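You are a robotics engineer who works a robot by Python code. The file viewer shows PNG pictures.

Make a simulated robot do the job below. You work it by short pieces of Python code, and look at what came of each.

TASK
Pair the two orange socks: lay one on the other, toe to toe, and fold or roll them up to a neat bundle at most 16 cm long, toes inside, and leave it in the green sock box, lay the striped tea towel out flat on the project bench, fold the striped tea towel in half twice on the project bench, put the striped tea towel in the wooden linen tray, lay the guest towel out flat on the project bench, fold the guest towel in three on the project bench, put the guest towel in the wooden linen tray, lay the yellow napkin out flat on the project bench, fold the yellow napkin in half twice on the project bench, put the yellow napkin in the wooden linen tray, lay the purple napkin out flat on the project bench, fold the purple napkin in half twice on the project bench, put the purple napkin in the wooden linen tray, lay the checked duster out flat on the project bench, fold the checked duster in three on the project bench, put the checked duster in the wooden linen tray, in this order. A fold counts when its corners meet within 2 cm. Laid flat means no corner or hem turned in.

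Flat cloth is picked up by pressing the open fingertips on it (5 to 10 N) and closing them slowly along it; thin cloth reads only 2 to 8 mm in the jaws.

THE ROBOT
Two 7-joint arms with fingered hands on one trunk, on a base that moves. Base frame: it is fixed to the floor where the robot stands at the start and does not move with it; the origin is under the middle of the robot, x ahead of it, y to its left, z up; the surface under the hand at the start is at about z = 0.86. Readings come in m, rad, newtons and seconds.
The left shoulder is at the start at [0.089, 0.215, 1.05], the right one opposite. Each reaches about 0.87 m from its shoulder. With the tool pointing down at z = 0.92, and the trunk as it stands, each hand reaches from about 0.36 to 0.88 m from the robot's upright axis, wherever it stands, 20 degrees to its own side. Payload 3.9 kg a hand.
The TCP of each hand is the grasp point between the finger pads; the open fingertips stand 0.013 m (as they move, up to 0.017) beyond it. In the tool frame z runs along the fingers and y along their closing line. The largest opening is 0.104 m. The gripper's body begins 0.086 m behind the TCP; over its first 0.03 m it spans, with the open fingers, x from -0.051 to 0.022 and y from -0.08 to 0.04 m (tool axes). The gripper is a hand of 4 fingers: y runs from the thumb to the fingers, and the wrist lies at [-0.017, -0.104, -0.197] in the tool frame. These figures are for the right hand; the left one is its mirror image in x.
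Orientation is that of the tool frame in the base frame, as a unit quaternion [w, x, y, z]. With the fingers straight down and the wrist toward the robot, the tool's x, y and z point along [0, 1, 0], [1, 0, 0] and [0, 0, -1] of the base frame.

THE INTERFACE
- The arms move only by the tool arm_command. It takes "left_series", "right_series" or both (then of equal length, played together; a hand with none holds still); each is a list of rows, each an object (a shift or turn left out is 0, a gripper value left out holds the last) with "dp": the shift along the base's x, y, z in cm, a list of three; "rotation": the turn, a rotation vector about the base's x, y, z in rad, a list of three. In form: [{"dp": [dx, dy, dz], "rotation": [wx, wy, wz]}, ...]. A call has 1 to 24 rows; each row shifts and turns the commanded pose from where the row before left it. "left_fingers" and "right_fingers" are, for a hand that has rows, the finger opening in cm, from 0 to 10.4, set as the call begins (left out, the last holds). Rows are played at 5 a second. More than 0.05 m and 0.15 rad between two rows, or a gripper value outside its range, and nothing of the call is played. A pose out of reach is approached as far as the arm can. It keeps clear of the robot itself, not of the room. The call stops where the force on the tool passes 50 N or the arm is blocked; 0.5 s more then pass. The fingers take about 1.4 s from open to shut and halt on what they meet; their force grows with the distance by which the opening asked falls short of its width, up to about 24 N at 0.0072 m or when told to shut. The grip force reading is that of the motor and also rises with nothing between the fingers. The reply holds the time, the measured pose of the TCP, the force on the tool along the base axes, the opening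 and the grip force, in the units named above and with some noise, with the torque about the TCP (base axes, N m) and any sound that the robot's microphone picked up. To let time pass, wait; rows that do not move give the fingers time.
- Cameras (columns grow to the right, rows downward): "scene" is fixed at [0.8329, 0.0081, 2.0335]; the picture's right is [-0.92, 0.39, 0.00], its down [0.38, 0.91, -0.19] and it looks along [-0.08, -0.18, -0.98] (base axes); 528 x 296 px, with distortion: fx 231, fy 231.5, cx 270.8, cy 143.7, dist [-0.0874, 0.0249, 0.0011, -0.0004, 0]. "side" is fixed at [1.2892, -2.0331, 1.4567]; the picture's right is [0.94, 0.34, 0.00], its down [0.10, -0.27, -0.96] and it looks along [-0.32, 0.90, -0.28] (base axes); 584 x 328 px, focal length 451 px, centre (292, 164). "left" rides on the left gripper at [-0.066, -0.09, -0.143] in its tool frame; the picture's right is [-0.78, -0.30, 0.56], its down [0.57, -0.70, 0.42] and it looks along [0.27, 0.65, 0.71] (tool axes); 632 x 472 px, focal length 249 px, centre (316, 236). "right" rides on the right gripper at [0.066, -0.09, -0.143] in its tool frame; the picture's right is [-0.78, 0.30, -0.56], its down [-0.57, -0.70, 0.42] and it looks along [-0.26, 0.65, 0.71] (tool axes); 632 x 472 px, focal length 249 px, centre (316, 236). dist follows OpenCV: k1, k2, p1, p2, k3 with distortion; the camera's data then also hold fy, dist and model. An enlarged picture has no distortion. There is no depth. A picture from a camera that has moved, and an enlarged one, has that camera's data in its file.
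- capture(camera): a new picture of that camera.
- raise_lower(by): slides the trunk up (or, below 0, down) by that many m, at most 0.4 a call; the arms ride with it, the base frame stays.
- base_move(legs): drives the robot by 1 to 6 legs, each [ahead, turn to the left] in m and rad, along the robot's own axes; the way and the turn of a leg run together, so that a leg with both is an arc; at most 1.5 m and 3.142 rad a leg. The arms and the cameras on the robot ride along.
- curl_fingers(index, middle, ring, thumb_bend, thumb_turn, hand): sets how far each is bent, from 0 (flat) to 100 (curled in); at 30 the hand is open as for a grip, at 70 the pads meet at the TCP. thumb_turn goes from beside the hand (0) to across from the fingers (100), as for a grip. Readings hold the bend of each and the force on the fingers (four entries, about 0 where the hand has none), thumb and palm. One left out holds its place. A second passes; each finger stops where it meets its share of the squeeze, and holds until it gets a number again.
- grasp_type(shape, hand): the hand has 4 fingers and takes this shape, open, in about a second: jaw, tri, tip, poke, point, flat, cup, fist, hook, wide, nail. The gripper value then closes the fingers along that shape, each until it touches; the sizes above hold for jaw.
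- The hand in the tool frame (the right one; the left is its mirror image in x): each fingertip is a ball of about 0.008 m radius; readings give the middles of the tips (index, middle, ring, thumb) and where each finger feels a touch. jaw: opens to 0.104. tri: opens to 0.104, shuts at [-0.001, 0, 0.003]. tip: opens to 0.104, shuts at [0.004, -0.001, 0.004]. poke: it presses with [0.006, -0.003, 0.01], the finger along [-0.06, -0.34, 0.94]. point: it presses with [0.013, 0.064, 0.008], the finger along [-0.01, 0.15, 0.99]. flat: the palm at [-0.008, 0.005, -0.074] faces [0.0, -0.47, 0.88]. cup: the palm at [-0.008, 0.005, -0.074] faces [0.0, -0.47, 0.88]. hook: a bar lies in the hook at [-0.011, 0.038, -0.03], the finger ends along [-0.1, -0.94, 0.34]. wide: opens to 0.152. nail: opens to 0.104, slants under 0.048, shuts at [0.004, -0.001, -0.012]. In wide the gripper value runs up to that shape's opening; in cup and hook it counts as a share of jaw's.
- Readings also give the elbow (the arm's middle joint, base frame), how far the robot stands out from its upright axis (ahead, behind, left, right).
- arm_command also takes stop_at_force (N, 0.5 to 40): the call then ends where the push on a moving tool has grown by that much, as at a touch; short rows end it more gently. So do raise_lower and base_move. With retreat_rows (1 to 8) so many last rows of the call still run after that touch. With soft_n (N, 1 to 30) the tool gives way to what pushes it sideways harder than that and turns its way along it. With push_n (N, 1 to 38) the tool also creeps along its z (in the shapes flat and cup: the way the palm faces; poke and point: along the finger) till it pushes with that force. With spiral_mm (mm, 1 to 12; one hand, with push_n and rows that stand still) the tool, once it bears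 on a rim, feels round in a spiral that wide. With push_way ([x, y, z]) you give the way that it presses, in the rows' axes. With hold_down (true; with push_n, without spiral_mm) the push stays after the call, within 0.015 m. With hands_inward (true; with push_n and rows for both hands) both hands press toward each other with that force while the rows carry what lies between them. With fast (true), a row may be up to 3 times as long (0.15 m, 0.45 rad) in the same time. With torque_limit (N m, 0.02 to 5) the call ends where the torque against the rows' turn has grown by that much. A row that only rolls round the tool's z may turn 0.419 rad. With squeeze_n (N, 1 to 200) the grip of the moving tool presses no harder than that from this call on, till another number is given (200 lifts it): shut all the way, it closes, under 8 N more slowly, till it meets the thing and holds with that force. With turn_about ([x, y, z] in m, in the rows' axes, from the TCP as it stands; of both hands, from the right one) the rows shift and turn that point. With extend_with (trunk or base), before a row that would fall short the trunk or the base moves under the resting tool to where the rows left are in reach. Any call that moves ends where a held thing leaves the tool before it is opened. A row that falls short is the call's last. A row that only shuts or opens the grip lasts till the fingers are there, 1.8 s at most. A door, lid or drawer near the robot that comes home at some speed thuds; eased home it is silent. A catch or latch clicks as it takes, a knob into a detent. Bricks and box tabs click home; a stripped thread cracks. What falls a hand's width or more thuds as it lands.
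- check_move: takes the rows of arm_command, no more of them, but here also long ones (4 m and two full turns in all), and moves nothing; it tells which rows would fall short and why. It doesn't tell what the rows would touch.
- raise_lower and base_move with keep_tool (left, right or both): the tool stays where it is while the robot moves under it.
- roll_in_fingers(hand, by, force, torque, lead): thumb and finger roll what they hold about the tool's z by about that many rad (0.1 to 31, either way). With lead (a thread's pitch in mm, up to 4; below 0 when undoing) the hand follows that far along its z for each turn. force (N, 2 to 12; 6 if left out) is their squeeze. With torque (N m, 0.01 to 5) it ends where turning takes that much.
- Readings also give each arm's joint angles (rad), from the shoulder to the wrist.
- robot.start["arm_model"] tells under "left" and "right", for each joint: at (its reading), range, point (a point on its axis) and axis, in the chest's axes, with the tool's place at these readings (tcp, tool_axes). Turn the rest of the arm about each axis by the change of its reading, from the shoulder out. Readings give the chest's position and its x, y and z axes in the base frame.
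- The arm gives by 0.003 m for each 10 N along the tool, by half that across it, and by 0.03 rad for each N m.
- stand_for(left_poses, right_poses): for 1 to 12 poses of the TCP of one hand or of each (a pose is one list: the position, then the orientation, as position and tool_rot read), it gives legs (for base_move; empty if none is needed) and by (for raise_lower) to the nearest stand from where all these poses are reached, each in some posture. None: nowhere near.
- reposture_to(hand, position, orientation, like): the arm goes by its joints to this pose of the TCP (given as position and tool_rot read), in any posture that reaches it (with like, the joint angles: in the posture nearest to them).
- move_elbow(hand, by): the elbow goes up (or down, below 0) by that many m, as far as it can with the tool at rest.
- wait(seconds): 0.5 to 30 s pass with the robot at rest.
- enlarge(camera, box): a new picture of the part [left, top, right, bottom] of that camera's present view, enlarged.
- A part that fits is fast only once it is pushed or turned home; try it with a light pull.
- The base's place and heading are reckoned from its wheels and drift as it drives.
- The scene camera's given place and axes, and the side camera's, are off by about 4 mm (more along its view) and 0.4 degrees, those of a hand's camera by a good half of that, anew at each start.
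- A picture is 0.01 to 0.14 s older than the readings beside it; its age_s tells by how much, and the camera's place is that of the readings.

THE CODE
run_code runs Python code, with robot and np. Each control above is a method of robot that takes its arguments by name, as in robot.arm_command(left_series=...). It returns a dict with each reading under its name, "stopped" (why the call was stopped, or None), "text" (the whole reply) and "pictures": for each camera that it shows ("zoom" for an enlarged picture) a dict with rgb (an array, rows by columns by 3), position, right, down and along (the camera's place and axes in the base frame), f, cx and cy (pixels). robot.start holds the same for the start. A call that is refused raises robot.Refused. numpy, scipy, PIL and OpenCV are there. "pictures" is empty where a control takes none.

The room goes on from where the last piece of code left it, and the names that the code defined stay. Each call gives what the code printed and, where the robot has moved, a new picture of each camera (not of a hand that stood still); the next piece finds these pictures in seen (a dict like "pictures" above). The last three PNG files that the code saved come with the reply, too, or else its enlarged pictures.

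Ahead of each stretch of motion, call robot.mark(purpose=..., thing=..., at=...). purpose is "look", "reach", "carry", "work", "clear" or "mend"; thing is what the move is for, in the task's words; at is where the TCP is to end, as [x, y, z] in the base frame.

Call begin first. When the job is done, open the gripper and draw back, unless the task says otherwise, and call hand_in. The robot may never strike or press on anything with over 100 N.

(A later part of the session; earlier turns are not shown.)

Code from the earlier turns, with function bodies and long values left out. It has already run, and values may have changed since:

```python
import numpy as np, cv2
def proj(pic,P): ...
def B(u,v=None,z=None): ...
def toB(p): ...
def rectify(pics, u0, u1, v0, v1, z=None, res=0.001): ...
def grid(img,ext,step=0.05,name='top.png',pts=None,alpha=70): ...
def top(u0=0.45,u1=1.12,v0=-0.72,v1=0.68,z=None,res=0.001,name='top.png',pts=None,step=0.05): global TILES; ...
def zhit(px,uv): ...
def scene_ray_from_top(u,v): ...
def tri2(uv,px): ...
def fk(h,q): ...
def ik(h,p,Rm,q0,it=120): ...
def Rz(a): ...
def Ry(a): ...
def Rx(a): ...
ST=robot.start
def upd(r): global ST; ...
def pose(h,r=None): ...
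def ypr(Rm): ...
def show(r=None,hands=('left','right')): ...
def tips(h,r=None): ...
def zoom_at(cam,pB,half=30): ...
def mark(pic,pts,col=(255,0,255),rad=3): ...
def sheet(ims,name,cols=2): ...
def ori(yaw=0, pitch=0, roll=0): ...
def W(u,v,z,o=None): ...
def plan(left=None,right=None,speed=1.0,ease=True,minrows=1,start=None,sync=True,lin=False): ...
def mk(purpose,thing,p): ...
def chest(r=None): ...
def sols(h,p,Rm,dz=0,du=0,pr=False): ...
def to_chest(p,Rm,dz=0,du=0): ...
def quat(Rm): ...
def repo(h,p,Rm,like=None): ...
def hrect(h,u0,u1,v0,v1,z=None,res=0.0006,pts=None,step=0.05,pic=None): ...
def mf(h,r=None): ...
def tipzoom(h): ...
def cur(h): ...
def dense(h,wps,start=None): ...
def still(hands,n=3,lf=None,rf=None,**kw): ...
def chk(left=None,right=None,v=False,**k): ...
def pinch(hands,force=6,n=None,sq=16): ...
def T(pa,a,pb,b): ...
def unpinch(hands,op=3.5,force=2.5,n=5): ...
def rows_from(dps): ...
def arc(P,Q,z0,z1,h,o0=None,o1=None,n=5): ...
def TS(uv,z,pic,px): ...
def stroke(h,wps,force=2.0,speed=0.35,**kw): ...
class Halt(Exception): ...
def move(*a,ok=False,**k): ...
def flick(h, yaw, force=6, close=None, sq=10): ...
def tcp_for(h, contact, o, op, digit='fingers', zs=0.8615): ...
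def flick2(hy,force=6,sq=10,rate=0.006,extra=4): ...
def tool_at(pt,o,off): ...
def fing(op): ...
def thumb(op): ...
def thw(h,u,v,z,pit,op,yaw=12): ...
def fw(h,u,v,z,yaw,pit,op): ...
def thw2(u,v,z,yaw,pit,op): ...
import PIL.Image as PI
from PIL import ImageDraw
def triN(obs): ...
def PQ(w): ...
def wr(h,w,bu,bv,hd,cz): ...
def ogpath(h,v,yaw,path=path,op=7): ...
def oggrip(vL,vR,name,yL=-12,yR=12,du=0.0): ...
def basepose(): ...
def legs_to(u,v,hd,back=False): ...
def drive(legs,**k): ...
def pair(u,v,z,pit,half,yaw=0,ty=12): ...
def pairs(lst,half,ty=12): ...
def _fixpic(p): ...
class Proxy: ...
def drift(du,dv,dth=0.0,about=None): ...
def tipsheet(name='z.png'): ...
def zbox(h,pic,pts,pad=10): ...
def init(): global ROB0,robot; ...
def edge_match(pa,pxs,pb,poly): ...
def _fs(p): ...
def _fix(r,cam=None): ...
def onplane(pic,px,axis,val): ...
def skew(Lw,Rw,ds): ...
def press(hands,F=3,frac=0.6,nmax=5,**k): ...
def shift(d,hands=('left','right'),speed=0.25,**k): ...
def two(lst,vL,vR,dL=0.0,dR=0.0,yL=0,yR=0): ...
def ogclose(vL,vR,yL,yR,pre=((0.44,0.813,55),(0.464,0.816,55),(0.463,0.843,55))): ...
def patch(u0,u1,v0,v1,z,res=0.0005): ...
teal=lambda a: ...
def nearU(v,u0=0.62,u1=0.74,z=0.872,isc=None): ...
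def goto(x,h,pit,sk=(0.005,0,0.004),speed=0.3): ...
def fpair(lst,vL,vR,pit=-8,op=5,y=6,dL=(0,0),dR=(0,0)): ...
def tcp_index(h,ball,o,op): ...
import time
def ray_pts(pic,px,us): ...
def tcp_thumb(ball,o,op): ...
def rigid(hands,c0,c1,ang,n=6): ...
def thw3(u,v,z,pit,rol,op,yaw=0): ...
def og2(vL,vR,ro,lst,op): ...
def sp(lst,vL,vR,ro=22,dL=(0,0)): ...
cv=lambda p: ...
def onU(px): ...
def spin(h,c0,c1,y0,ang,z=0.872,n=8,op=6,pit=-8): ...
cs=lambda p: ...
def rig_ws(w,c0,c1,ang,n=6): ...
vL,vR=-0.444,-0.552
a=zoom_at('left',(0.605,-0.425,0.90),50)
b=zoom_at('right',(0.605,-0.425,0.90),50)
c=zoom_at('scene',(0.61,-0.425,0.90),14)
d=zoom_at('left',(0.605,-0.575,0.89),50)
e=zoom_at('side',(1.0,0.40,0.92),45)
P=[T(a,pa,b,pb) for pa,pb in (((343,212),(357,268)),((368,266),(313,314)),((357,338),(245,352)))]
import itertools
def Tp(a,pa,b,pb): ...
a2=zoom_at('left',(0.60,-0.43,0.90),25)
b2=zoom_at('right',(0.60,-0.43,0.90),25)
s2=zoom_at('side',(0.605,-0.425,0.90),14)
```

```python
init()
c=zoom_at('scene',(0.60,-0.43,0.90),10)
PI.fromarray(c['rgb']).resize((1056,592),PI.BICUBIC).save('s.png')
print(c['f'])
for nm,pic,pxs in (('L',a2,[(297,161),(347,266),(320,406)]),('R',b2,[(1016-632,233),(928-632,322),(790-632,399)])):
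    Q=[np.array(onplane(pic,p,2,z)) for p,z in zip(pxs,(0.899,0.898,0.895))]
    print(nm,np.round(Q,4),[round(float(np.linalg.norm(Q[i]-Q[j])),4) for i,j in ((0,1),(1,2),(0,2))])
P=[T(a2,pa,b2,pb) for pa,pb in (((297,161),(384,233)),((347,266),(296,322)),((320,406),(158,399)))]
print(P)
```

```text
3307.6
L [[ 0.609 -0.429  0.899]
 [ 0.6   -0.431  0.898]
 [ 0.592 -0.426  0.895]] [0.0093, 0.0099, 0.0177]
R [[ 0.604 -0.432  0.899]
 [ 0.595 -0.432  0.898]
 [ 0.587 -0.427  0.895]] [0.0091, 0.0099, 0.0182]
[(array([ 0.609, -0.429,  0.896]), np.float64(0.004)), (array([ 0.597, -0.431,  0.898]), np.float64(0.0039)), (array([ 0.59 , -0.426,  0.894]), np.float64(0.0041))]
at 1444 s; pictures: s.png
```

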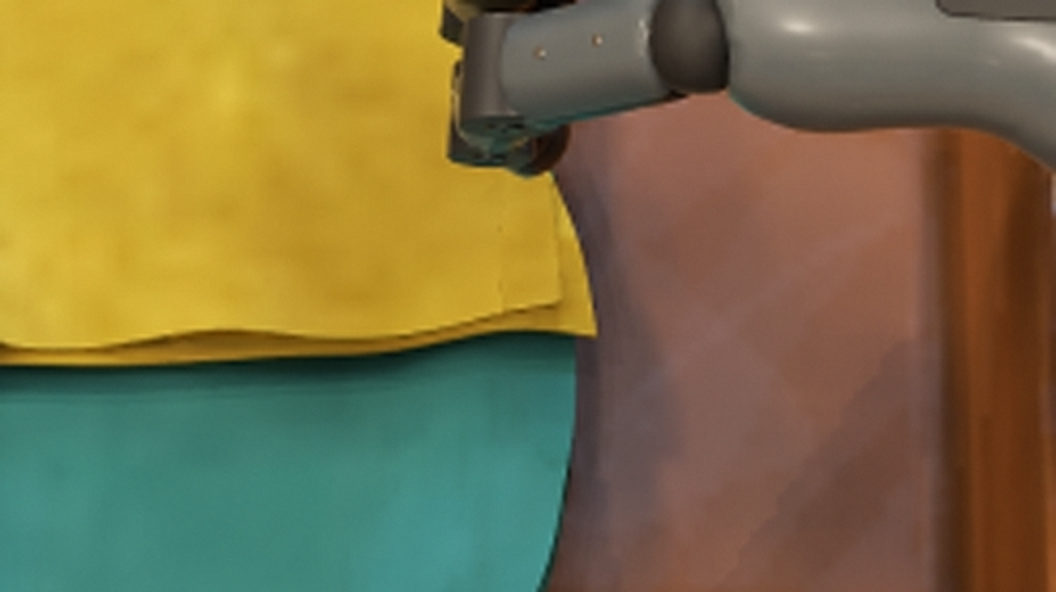

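```python
init()
Q=[np.array(onplane(c,(x/2,y/2),2,z)) for (x,y),z in zip([(503,314),(560,302),(598,337)],(0.899,0.898,0.895))]
print(Q,np.linalg.norm(Q[0]-Q[2]))
w=fw('left',0.632,-0.462,0.905,-5,-12,3.5); print(w[0]); print(chk([w],None))
r_=zoom_at('right',(0.66,-0.44,0.895),90); s_=zoom_at('scene',(0.67,-0.45,0.895),22)
sheet([PI.fromarray(r_['rgb']),PI.fromarray(s_['rgb'])],'s.png')
```

```text
[array([ 0.608, -0.43 ,  0.899]), array([ 0.597, -0.434,  0.898]), array([ 0.59 , -0.428,  0.895])] 0.018547236990991423
[ 0.60700621 -0.45981333  0.91442225]
True
at 1444 s; pictures: scene, side, s.png
```

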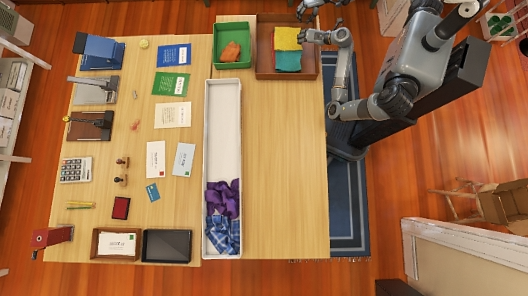

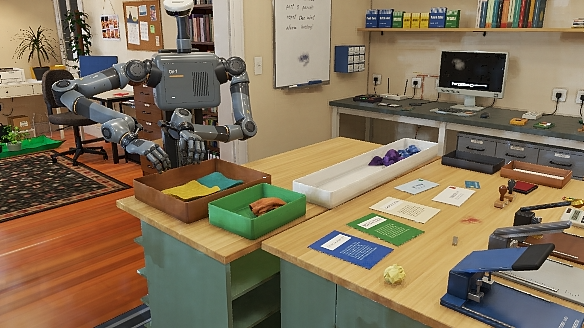

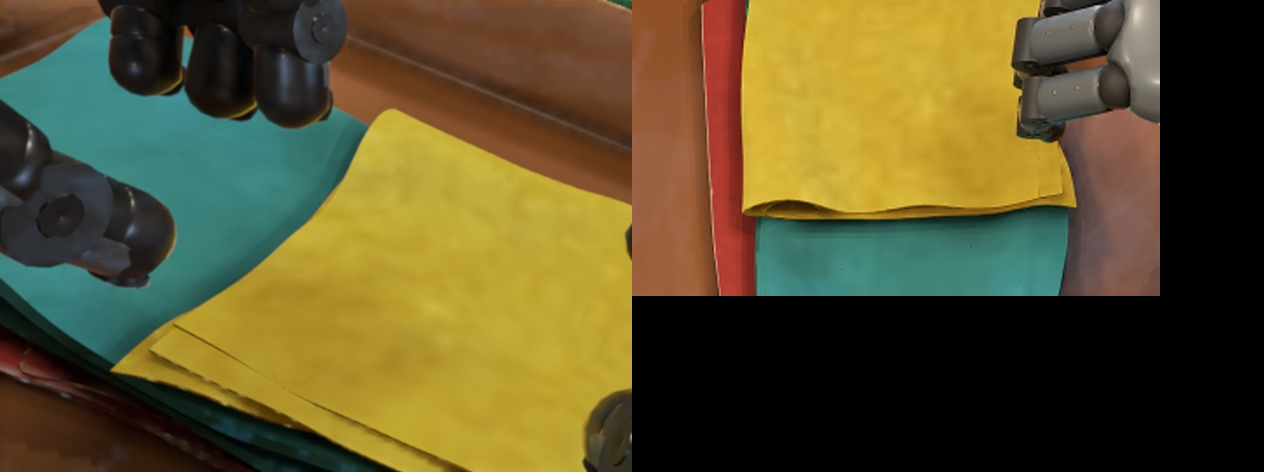

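```python
init()
mk('work','yellow napkin',(0.615,-0.46,0.91))
ws=[fw('left',0.642,-0.463,0.935,-5,-12,3.5),fw('left',0.645,-0.463,0.908,-5,-15,3.5)]
print(chk(ws,None))
move(ws,None,lf=3.5,speed=0.3)
print(np.round(tips('left'),4), mf('left'))
r_=zoom_at('right',(0.63,-0.44,0.895),70); s_=zoom_at('side',(0.64,-0.45,0.90),22)
sheet([PI.fromarray(r_['rgb']),PI.fromarray(s_['rgb'])],'s.png')
```

```text
True
[[ 0.6434 -0.4715  0.9089]
 [ 0.6443 -0.451   0.9086]
 [ 0.6488 -0.4311  0.912 ]
 [ 0.5957 -0.4579  0.9231]] [ 0.1 -0.2 -0.4]
at 1449 s; pictures: scene, left, side, s.png
```

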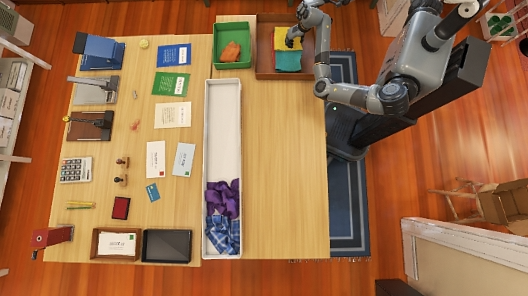

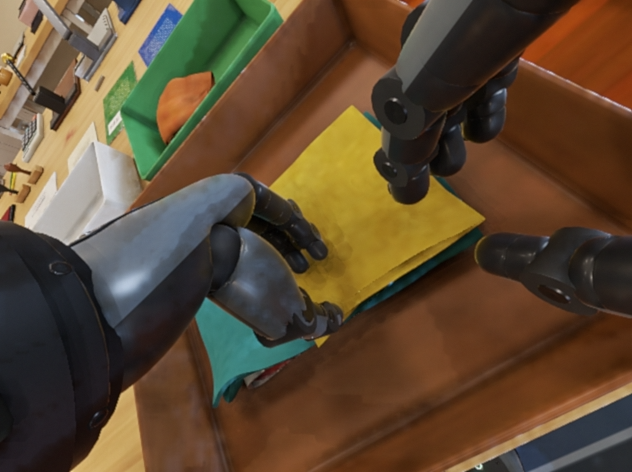

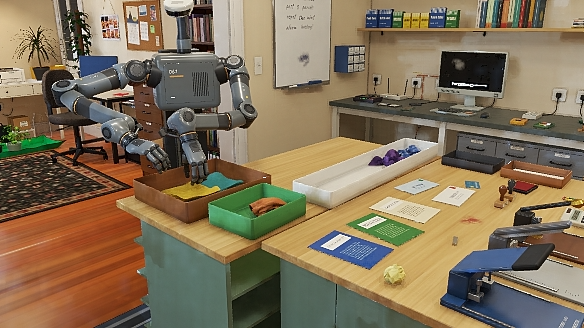

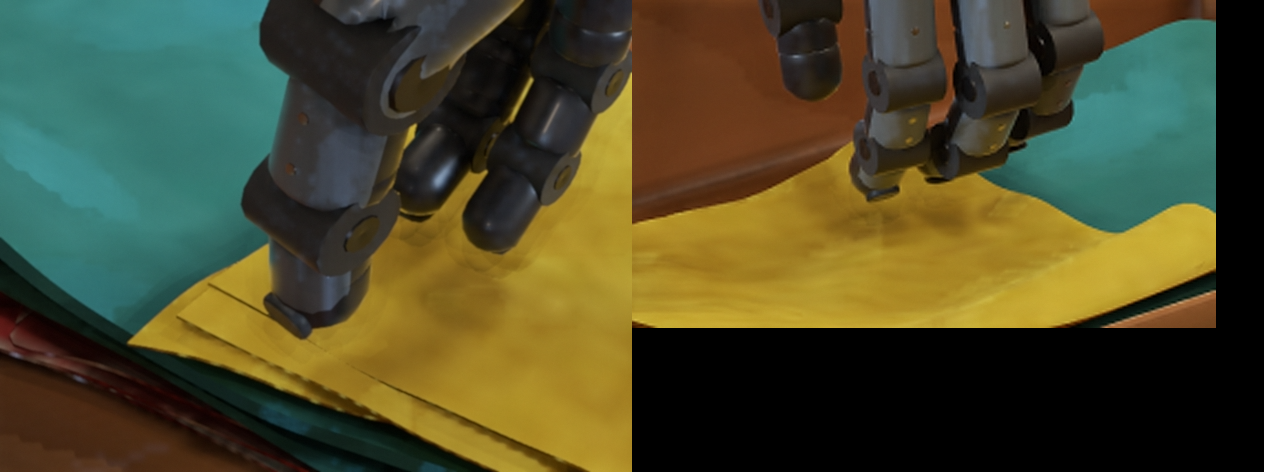

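```python
init()
shift((0,-0.003,-0.012),hands=['left'],speed=0.15)
print(np.round(tips('left'),4), mf('left'), ST['left_finger_forces'] if 'left_finger_forces' in ST else '')
show(['left'])
r_=zoom_at('right',(0.63,-0.44,0.895),70); s_=zoom_at('side',(0.64,-0.45,0.90),22)
sheet([PI.fromarray(r_['rgb']),PI.fromarray(s_['rgb'])],'s.png')
```

```text
[[ 0.6419 -0.4749  0.8963]
 [ 0.6428 -0.4544  0.8961]
 [ 0.6473 -0.4344  0.8995]
 [ 0.5942 -0.4612  0.9105]] [ 0.1 -0.8 -0.3] 
Traceback (most recent call last):
  File "code377", line 4, in <module>
    show(['left'])
    ~~~~^^^^^^^^^^
  File "code6", line 14, in show
    print('t',r['time'],'stopped',r['stopped'])
              ~^^^^^^^^
TypeError: list indices must be integers or slices, not str
at 1450 s; pictures: scene, left, side
```

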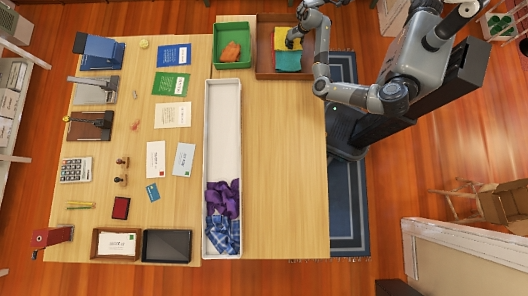

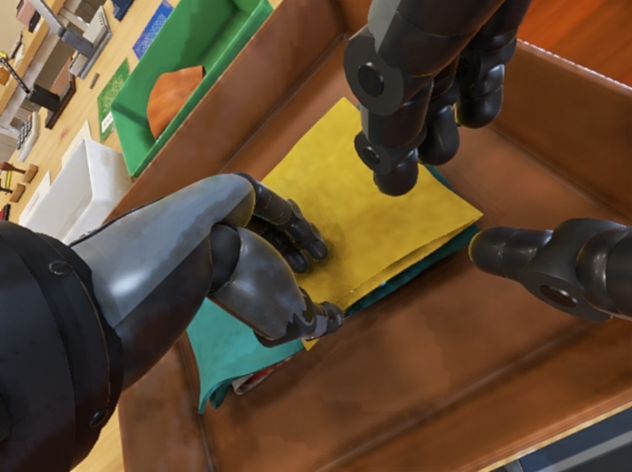

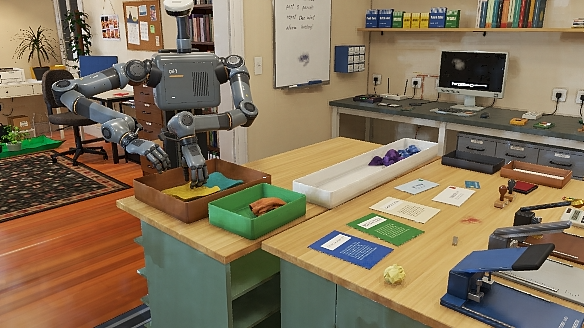

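```python
init()
def ylook():
    r_=zoom_at('right',(0.63,-0.44,0.895),70); s_=zoom_at('side',(0.64,-0.45,0.90),22); r2=zoom_at('right',(0.60,-0.43,0.90),25)
    sheet([PI.fromarray(x['rgb']) for x in (r_,s_,r2)],'s.png'); return r2
r2=ylook()
```

```text
at 1450 s; pictures: s.png
```

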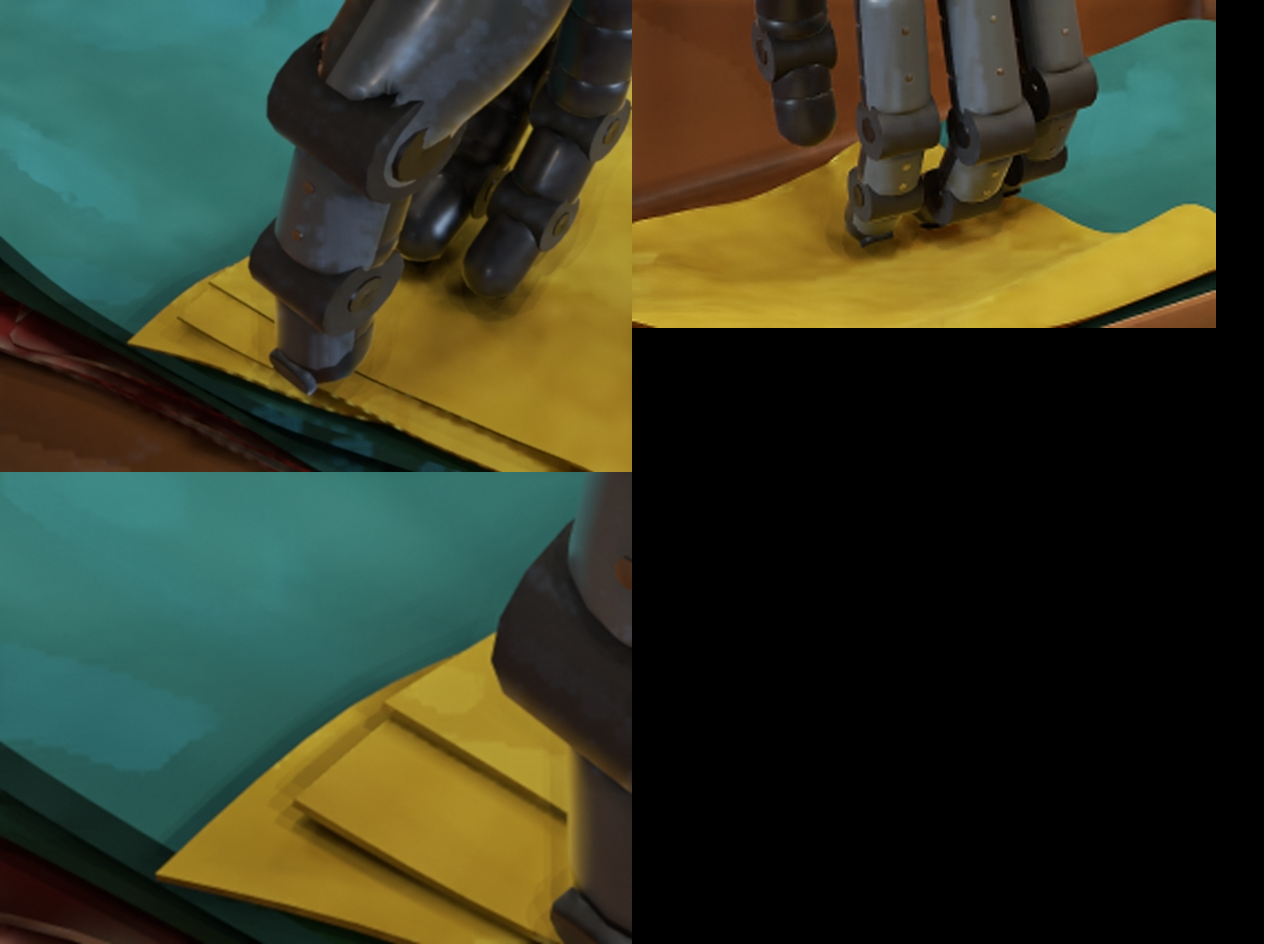

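```python
init()
shift((-0.008,0.002,-0.001),hands=['left'],speed=0.08)
print(np.round(tips('left'),4), mf('left'))
r2=ylook()
```

```text
[[ 0.6352 -0.4729  0.8975]
 [ 0.6387 -0.4534  0.8969]
 [ 0.6406 -0.4325  0.9005]
 [ 0.5875 -0.4592  0.9116]] [ 0.7 -0.3  0.8]
at 1450 s; pictures: scene, left, side, s.png
```

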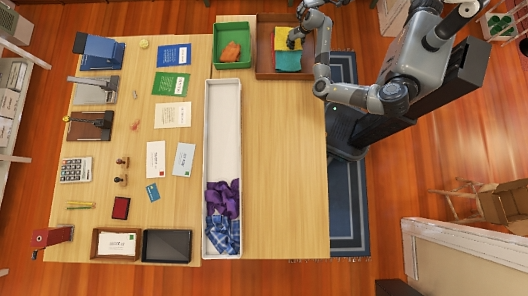

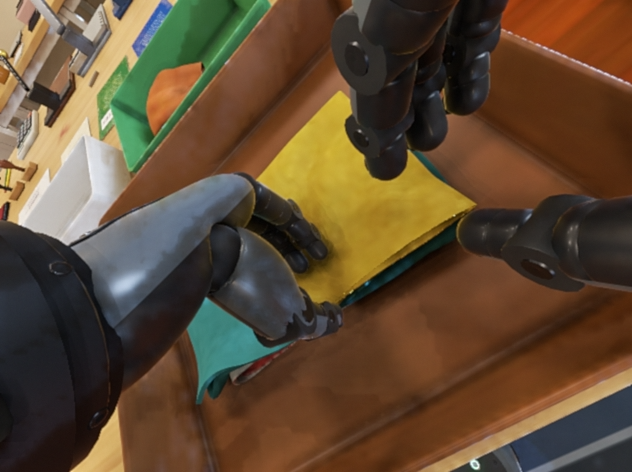

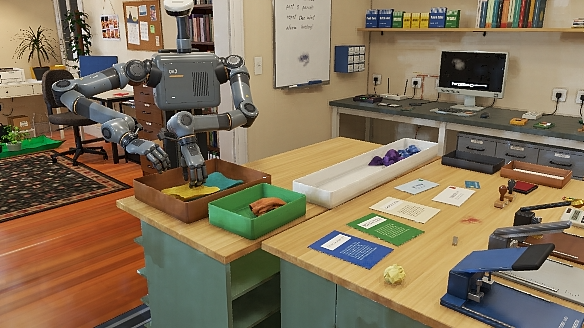

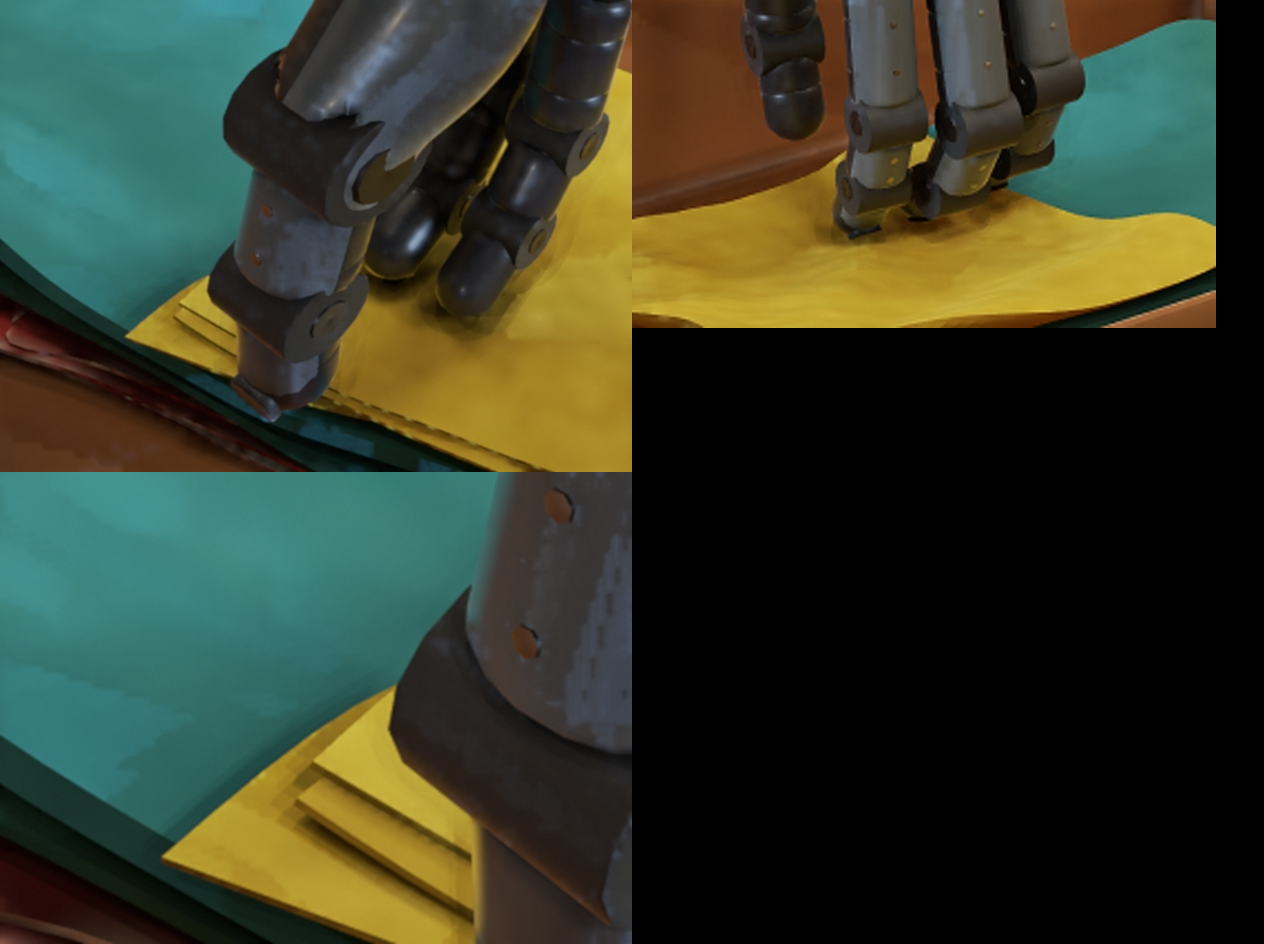

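```python
init()
mk('clear','yellow napkin',(0.60,-0.44,0.985))
p,R=pose('left')
move([W(p[0]+0.001,p[1],p[2]+0.02,R),W(0.60,-0.43,0.985,ori(-10,10))],None,speed=0.35)
time.sleep(1.5)
a2=zoom_at('left',(0.60,-0.43,0.90),25); b2=zoom_at('right',(0.60,-0.43,0.90),25)
sheet([PI.fromarray(x['rgb']) for x in (a2,b2)],'s.png')
im1=zoom_at('scene',(1.0,0.38,0.89),22); im2=zoom_at('side',(0.99,0.36,0.90),28)
sheet([PI.fromarray(im1['rgb']).resize((1056,592),PI.BICUBIC)],'z.png'); PI.fromarray(im2['rgb']).resize((1168,656),PI.BICUBIC).save('z2.png')
```

```text
at 1453 s; pictures: scene, left, side, s.png, z2.png
```

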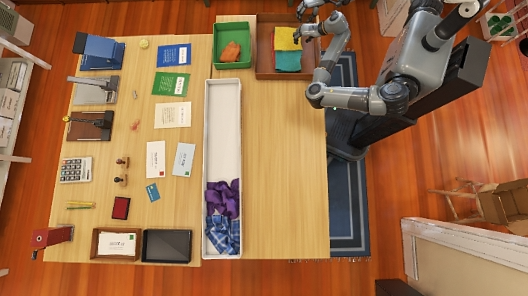

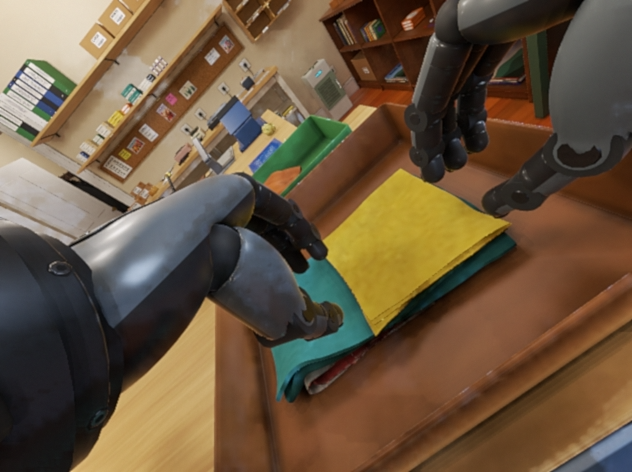

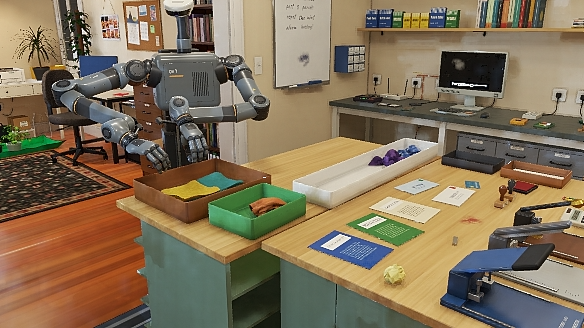

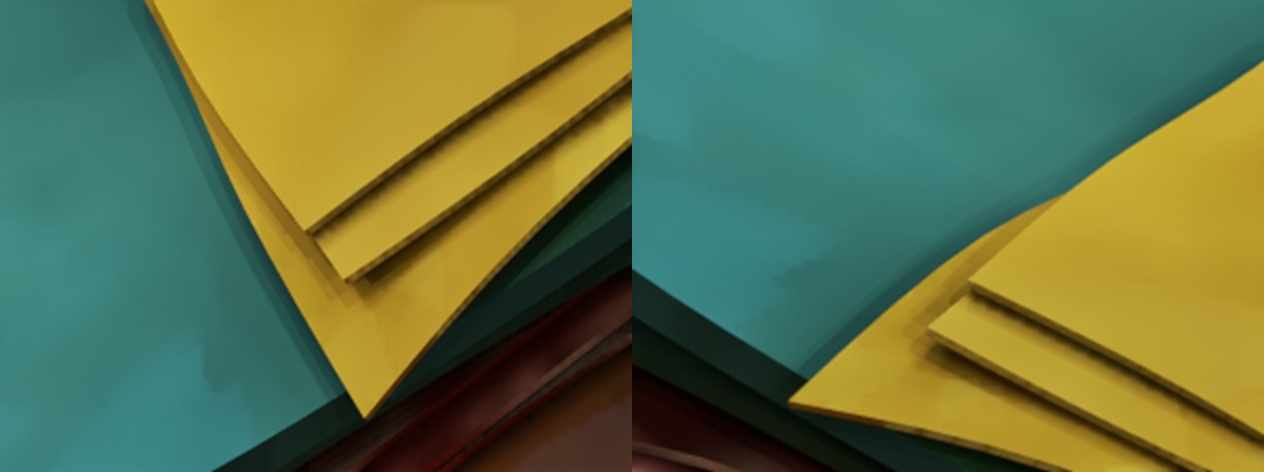

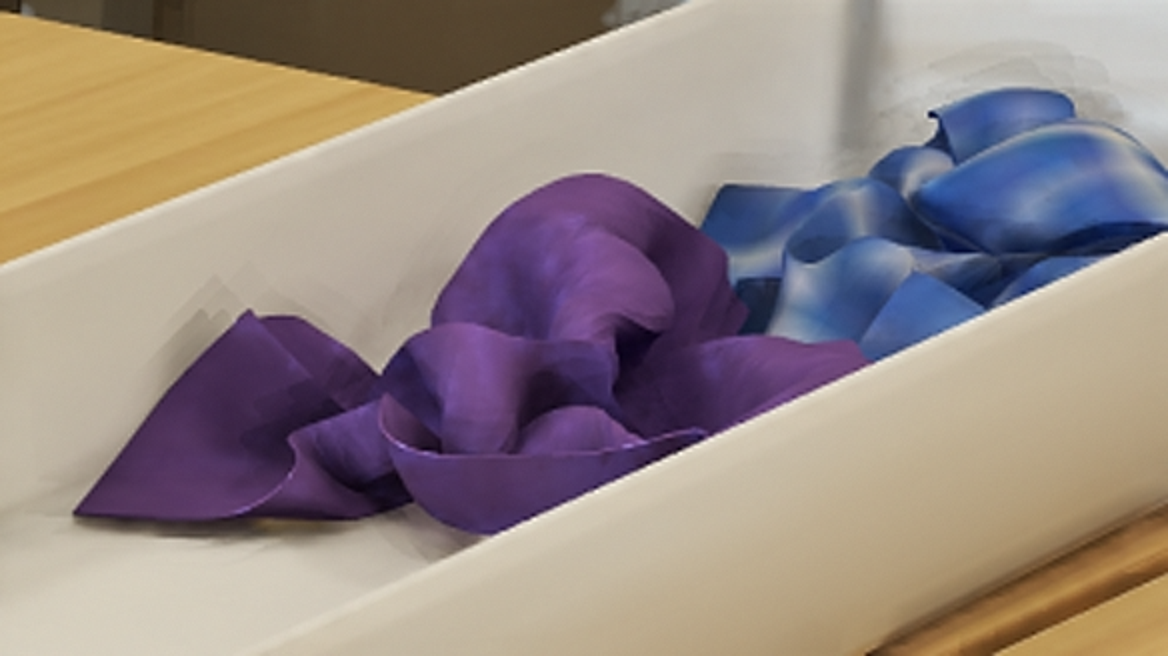

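```python
init()
S1=zoom_at('scene',(1.0,0.33,0.89),20); S2=zoom_at('side',(0.99,0.33,0.89),22)
from PIL import ImageEnhance
def big(p,k=2,g=0.7):
    x=(255*(p['rgb']/255.0)**g).astype(np.uint8); return PI.fromarray(x).resize((x.shape[1]*k,x.shape[0]*k),PI.BICUBIC)
S1=zoom_at('scene',(1.0,0.37,0.89),34)
big(S1).save('z.png'); big(S2).save('z2.png')
print(toB(np.array(S1['position'])),toB(np.array(S2['position'])))
```

```text
[0.76496883 0.32956139 2.0335    ] [ 1.97512355 -1.37637902  1.4567    ]
at 1453 s; pictures: z.png, z2.png
```

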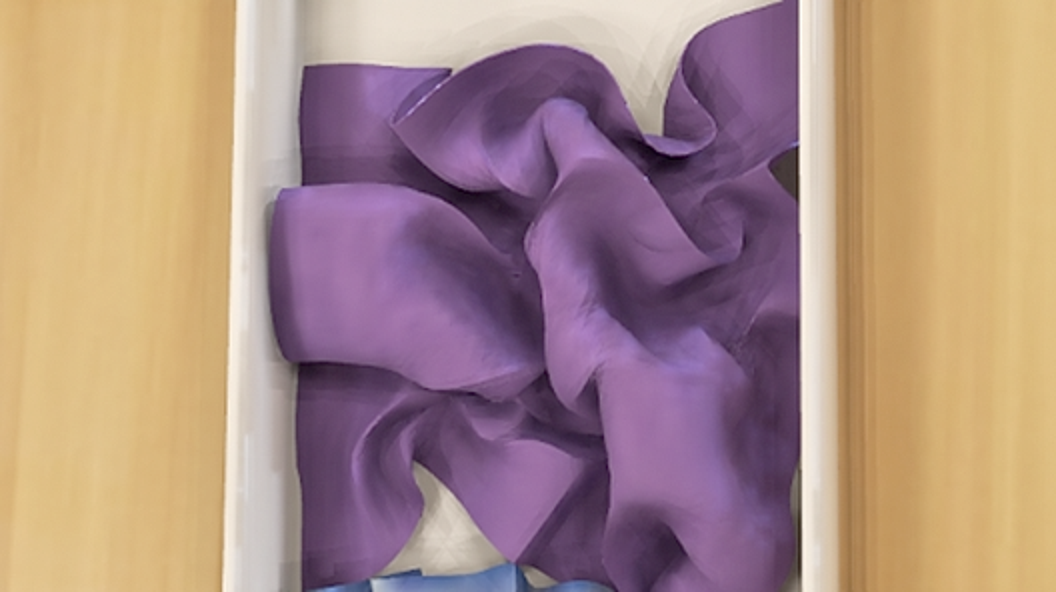

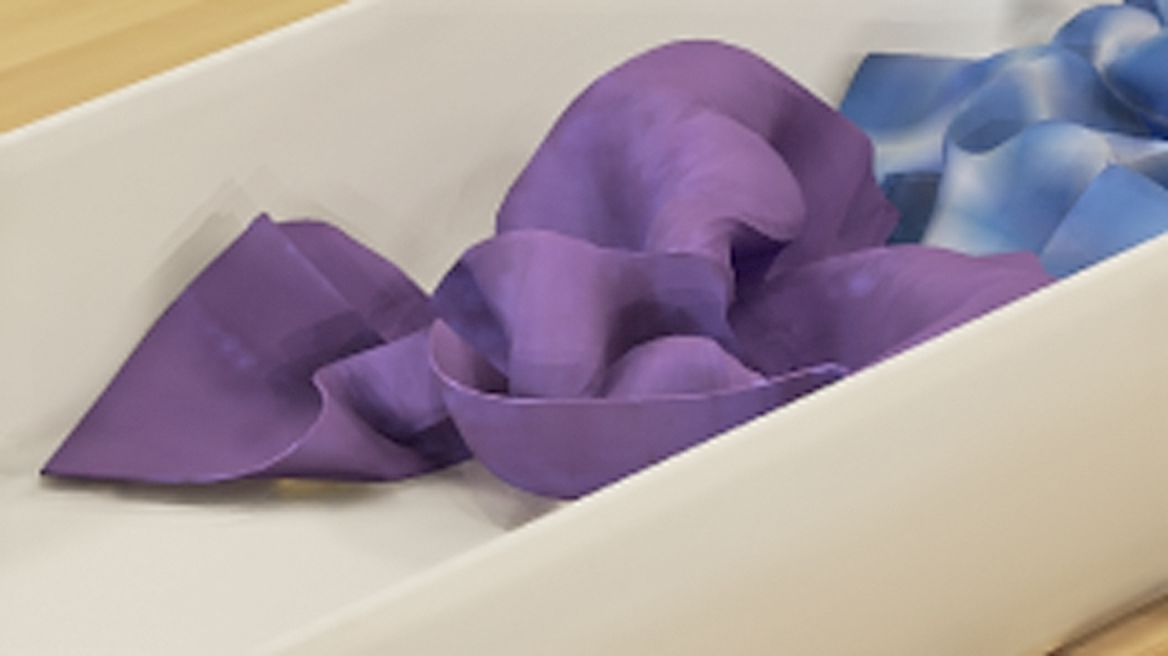

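```python
init()
h2=lambda L:[(x/2,y/2) for x,y in L]
print('apex',T(S1,(393/2,125/2),S2,(840/2,368/2)))
polyside=h2([(435,320),(430,345),(440,372),(470,392),(520,400),(600,402),(680,398),(750,388),(800,376),(840,368)])
pts=edge_match(S1,h2([(640,135),(620,90),(598,58),(555,45),(510,50),(470,65),(440,82),(415,103),(393,125)]),S2,polyside); print(pts)
polyside2=h2([(42,472),(120,480),(220,482),(270,465),(310,430),(325,400),(315,380),(340,360),(400,340),(435,322)])
print(edge_match(S1,h2([(790,3),(745,15),(710,25),(685,50),(682,80),(705,110),(716,135),(695,152),(660,152)]),S2,polyside2))
print('corner NR',onplane(S2,(21,236),2,0.866),'peak',T(S1,(797/2,143/2),S2,(264/2,213/2)))
print('corner FR',onplane(S1,(303/2,65/2),2,0.866), onplane(S1,(450/2,70/2),2,0.868))
```

```text
apex (array([1.045, 0.314, 0.902]), np.float64(0.0023))
[[0.971 0.317 0.884]
 [0.977 0.303 0.89 ]
 [0.984 0.293 0.893]
 [0.998 0.289 0.893]
 [1.012 0.29  0.895]
 [1.024 0.295 0.897]
 [1.033 0.301 0.899]
 [1.04  0.307 0.901]
 [1.045 0.314 0.902]]
[[0.926 0.274 0.868]
 [0.941 0.278 0.869]
 [0.952 0.281 0.872]
 [0.958 0.29  0.878]
 [0.957 0.3   0.888]
 [0.95  0.309 0.884]
 [0.947 0.317 0.882]
 [0.953 0.322 0.886]
 [0.963 0.322 0.892]]
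corner NR [0.916 0.277 0.866] peak (array([0.922, 0.323, 0.903]), np.float64(0.0106))
corner FR [1.086 0.294 0.866] [1.037 0.296 0.868]
at 1453 s; pictures: none, as the robot has not moved
```

```python
init()
print([k for k in ST.keys() if 'chest' in k], ST.get('chest_position'))
def as_if(bp,ws):
    bu,bv,bh=basepose(); Q=Rz(bh-bp[2]); out=[]
    for p,R in ws:
        out.append((np.array([bu,bv,0])+Q@(np.array(p)-np.array([bp[0],bp[1],0])),Q@R))
    return out
g=[W(0.95,0.30,1.04,ori(-45,18,10)),W(1.02,0.296,0.95,ori(-58,14,15)),W(1.02,0.296,0.886,ori(-58,14,15))]
for bp in [(0.178,0.24,-22),(0.178,0.24,-15),(0.178,0.22,-12),(0.178,0.26,-28)]:
    print(bp,chk(as_if(bp,g),None))
```

```text
['chest position', 'chest axes'] None
(0.178, 0.24, -22) True
(0.178, 0.24, -15) True
(0.178, 0.22, -12) True
(0.178, 0.26, -28) True
at 1453 s; pictures: scene, side
```

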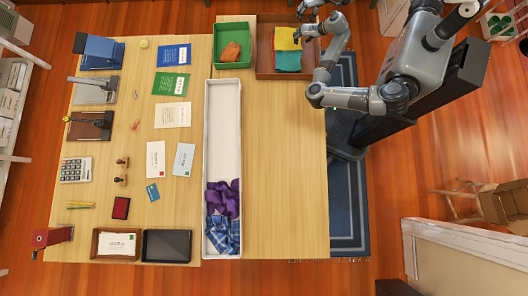

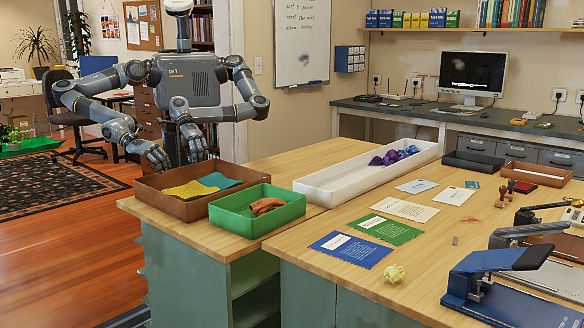

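```python
init()
def rel(x,y,z,yaw,pit,rol=0):
    bu,bv,bh=basepose(); p=np.array([bu,bv,0])+Rz(bh)@np.array([x,y,0.0]); return W(p[0],p[1],z,ori(bh+yaw,pit,rol))
Lw=[rel(0.53,0.06,1.07,-12,18,0)]; Rw=[rel(0.50,-0.25,1.07,5,22,28)]
print(chk(Lw,Rw))
mk('clear','yellow napkin',Lw[0][0])
move(Lw,Rw,lf=2.4,rf=3.6,speed=0.6)
mk('reach','purple napkin',(1.02,0.296,0.886))
drive(legs_to(0.176,0.21,-16,back=True))
show(); tipsheet('s.png')
print(ST['chest position'],ST['left_joint angles'],ST['right_joint angles'])
```

```text
True
base [  0.18    0.206 -16.097] None
t 1463.6 stopped None
 left  p [0.704  0.1187 1.0684] ypr [-27.9 -18.1  -0.1] F [ 0.2 -0.1  0.7] open 0.0257 gf 0.0 ff [0.0, 0.0, 0.1, 0.1, 0.1, 0.1] elb [0.56 0.56 1.2 ]
 right p [ 0.5893 -0.1722  1.0708] ypr [-11.2 -22.2  28.2] F [ 0.8 -0.6 -0.2] open 0.0357 gf 0.0 ff [0.0, 0.0, 0.0, 0.0, 0.0, 0.1] elb [ 0.06 -0.29  1.22]
[0.24468409456934975, 0.11979433984762841, 1.2677] [0.888, 1.114, -1.178, 2.377, 0.255, -1.244, 1.422] [-0.468, 1.398, 0.091, 2.381, 0.834, -0.311, 0.93]
at 1464 s; pictures: scene, right, left, side, s.png
```

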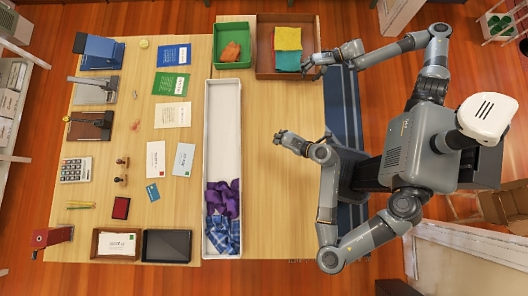

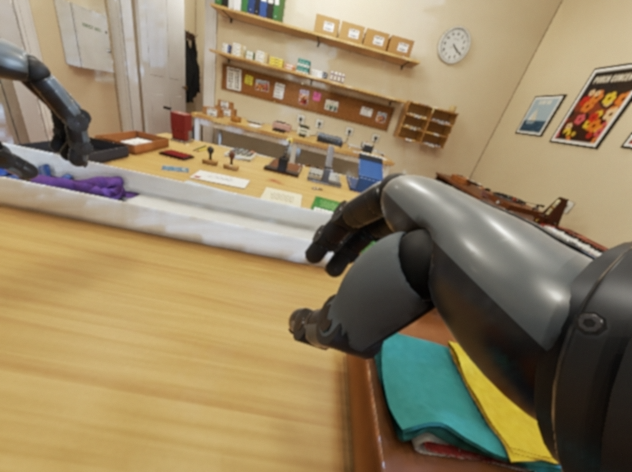

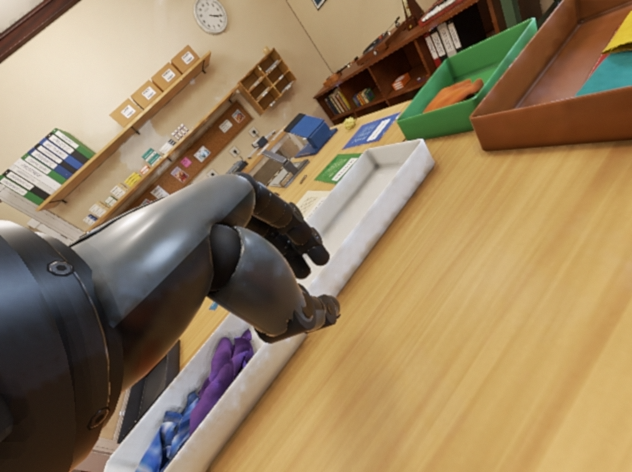

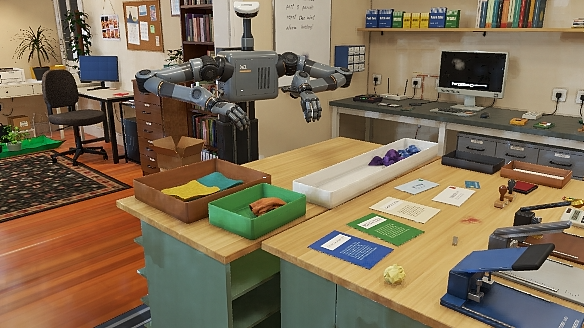

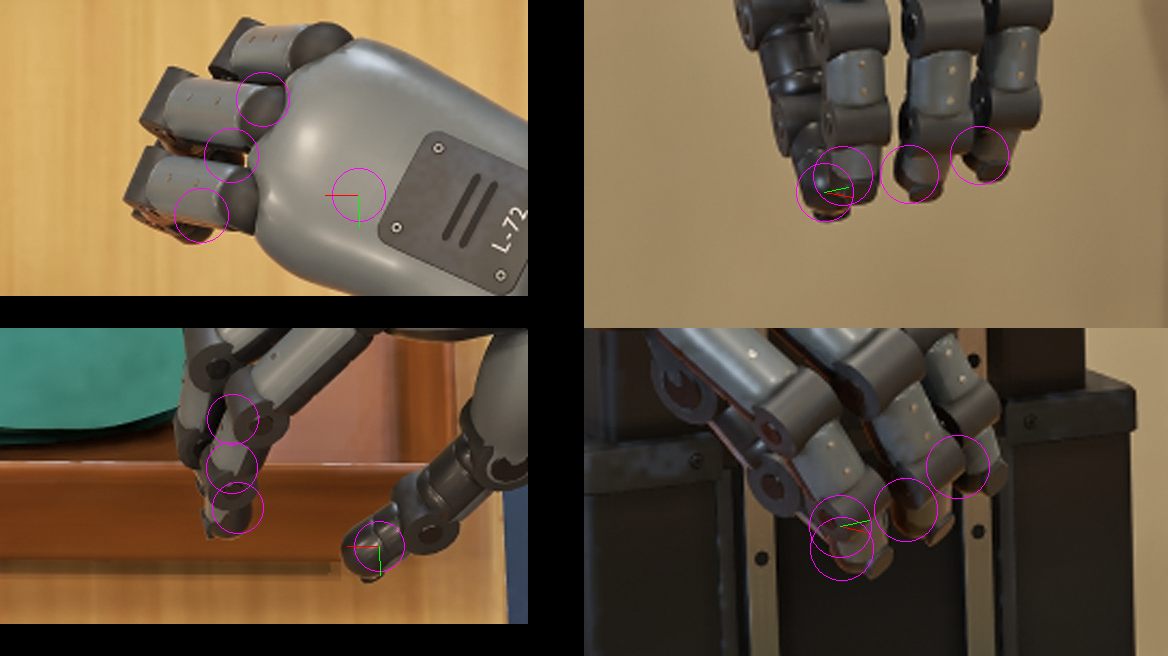

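```python
init()
drift(0.003,0.002)
og=ori(-58,14,15)
g=[W(0.93,0.25,1.03,ori(-48,16,10)),W(1.012,0.295,0.965,og),W(1.018,0.296,0.925,og)]
print(chk(g+[W(1.02,0.296,0.886,og)],None))
move(g,None,speed=0.6)
show(hands=['left']); print(np.round(tips('left'),4))
def tipdraw(pic,h,col=(255,0,255)):
    im=PI.fromarray(pic['rgb']).copy(); d=ImageDraw.Draw(im)
    for t in tips(h):
        q,dep=proj(pic,B(*t)); r=0.008*pic['f']/float(dep); d.ellipse([q[0]-r,q[1]-r,q[0]+r,q[1]+r],outline=col)
    return im
a=zoom_at('side',(1.02,0.30,0.90),20); b=zoom_at('scene',(1.02,0.30,0.90),18); c=zoom_at('left',(1.02,0.30,0.895),110)
sheet([tipdraw(a,'left'),tipdraw(b,'left'),PI.fromarray(c['rgb'])],'s.png')
```

```text
True
t 1467.9 stopped None
 left  p [1.0191 0.2956 0.9285] ypr [-58.1 -14.   14.8] F [-0.7  0.3 -0.4] open 0.0257 gf 0.1 ff [0.0, 0.0, 0.0, 0.0, 0.0, 0.1] elb [0.59 0.5  1.2 ]
[[1.0234 0.2738 0.9277]
 [1.0392 0.2845 0.9318]
 [1.0545 0.2964 0.9406]
 [1.0105 0.3124 0.9205]]
at 1468 s; pictures: scene, right, left, side, s.png
```

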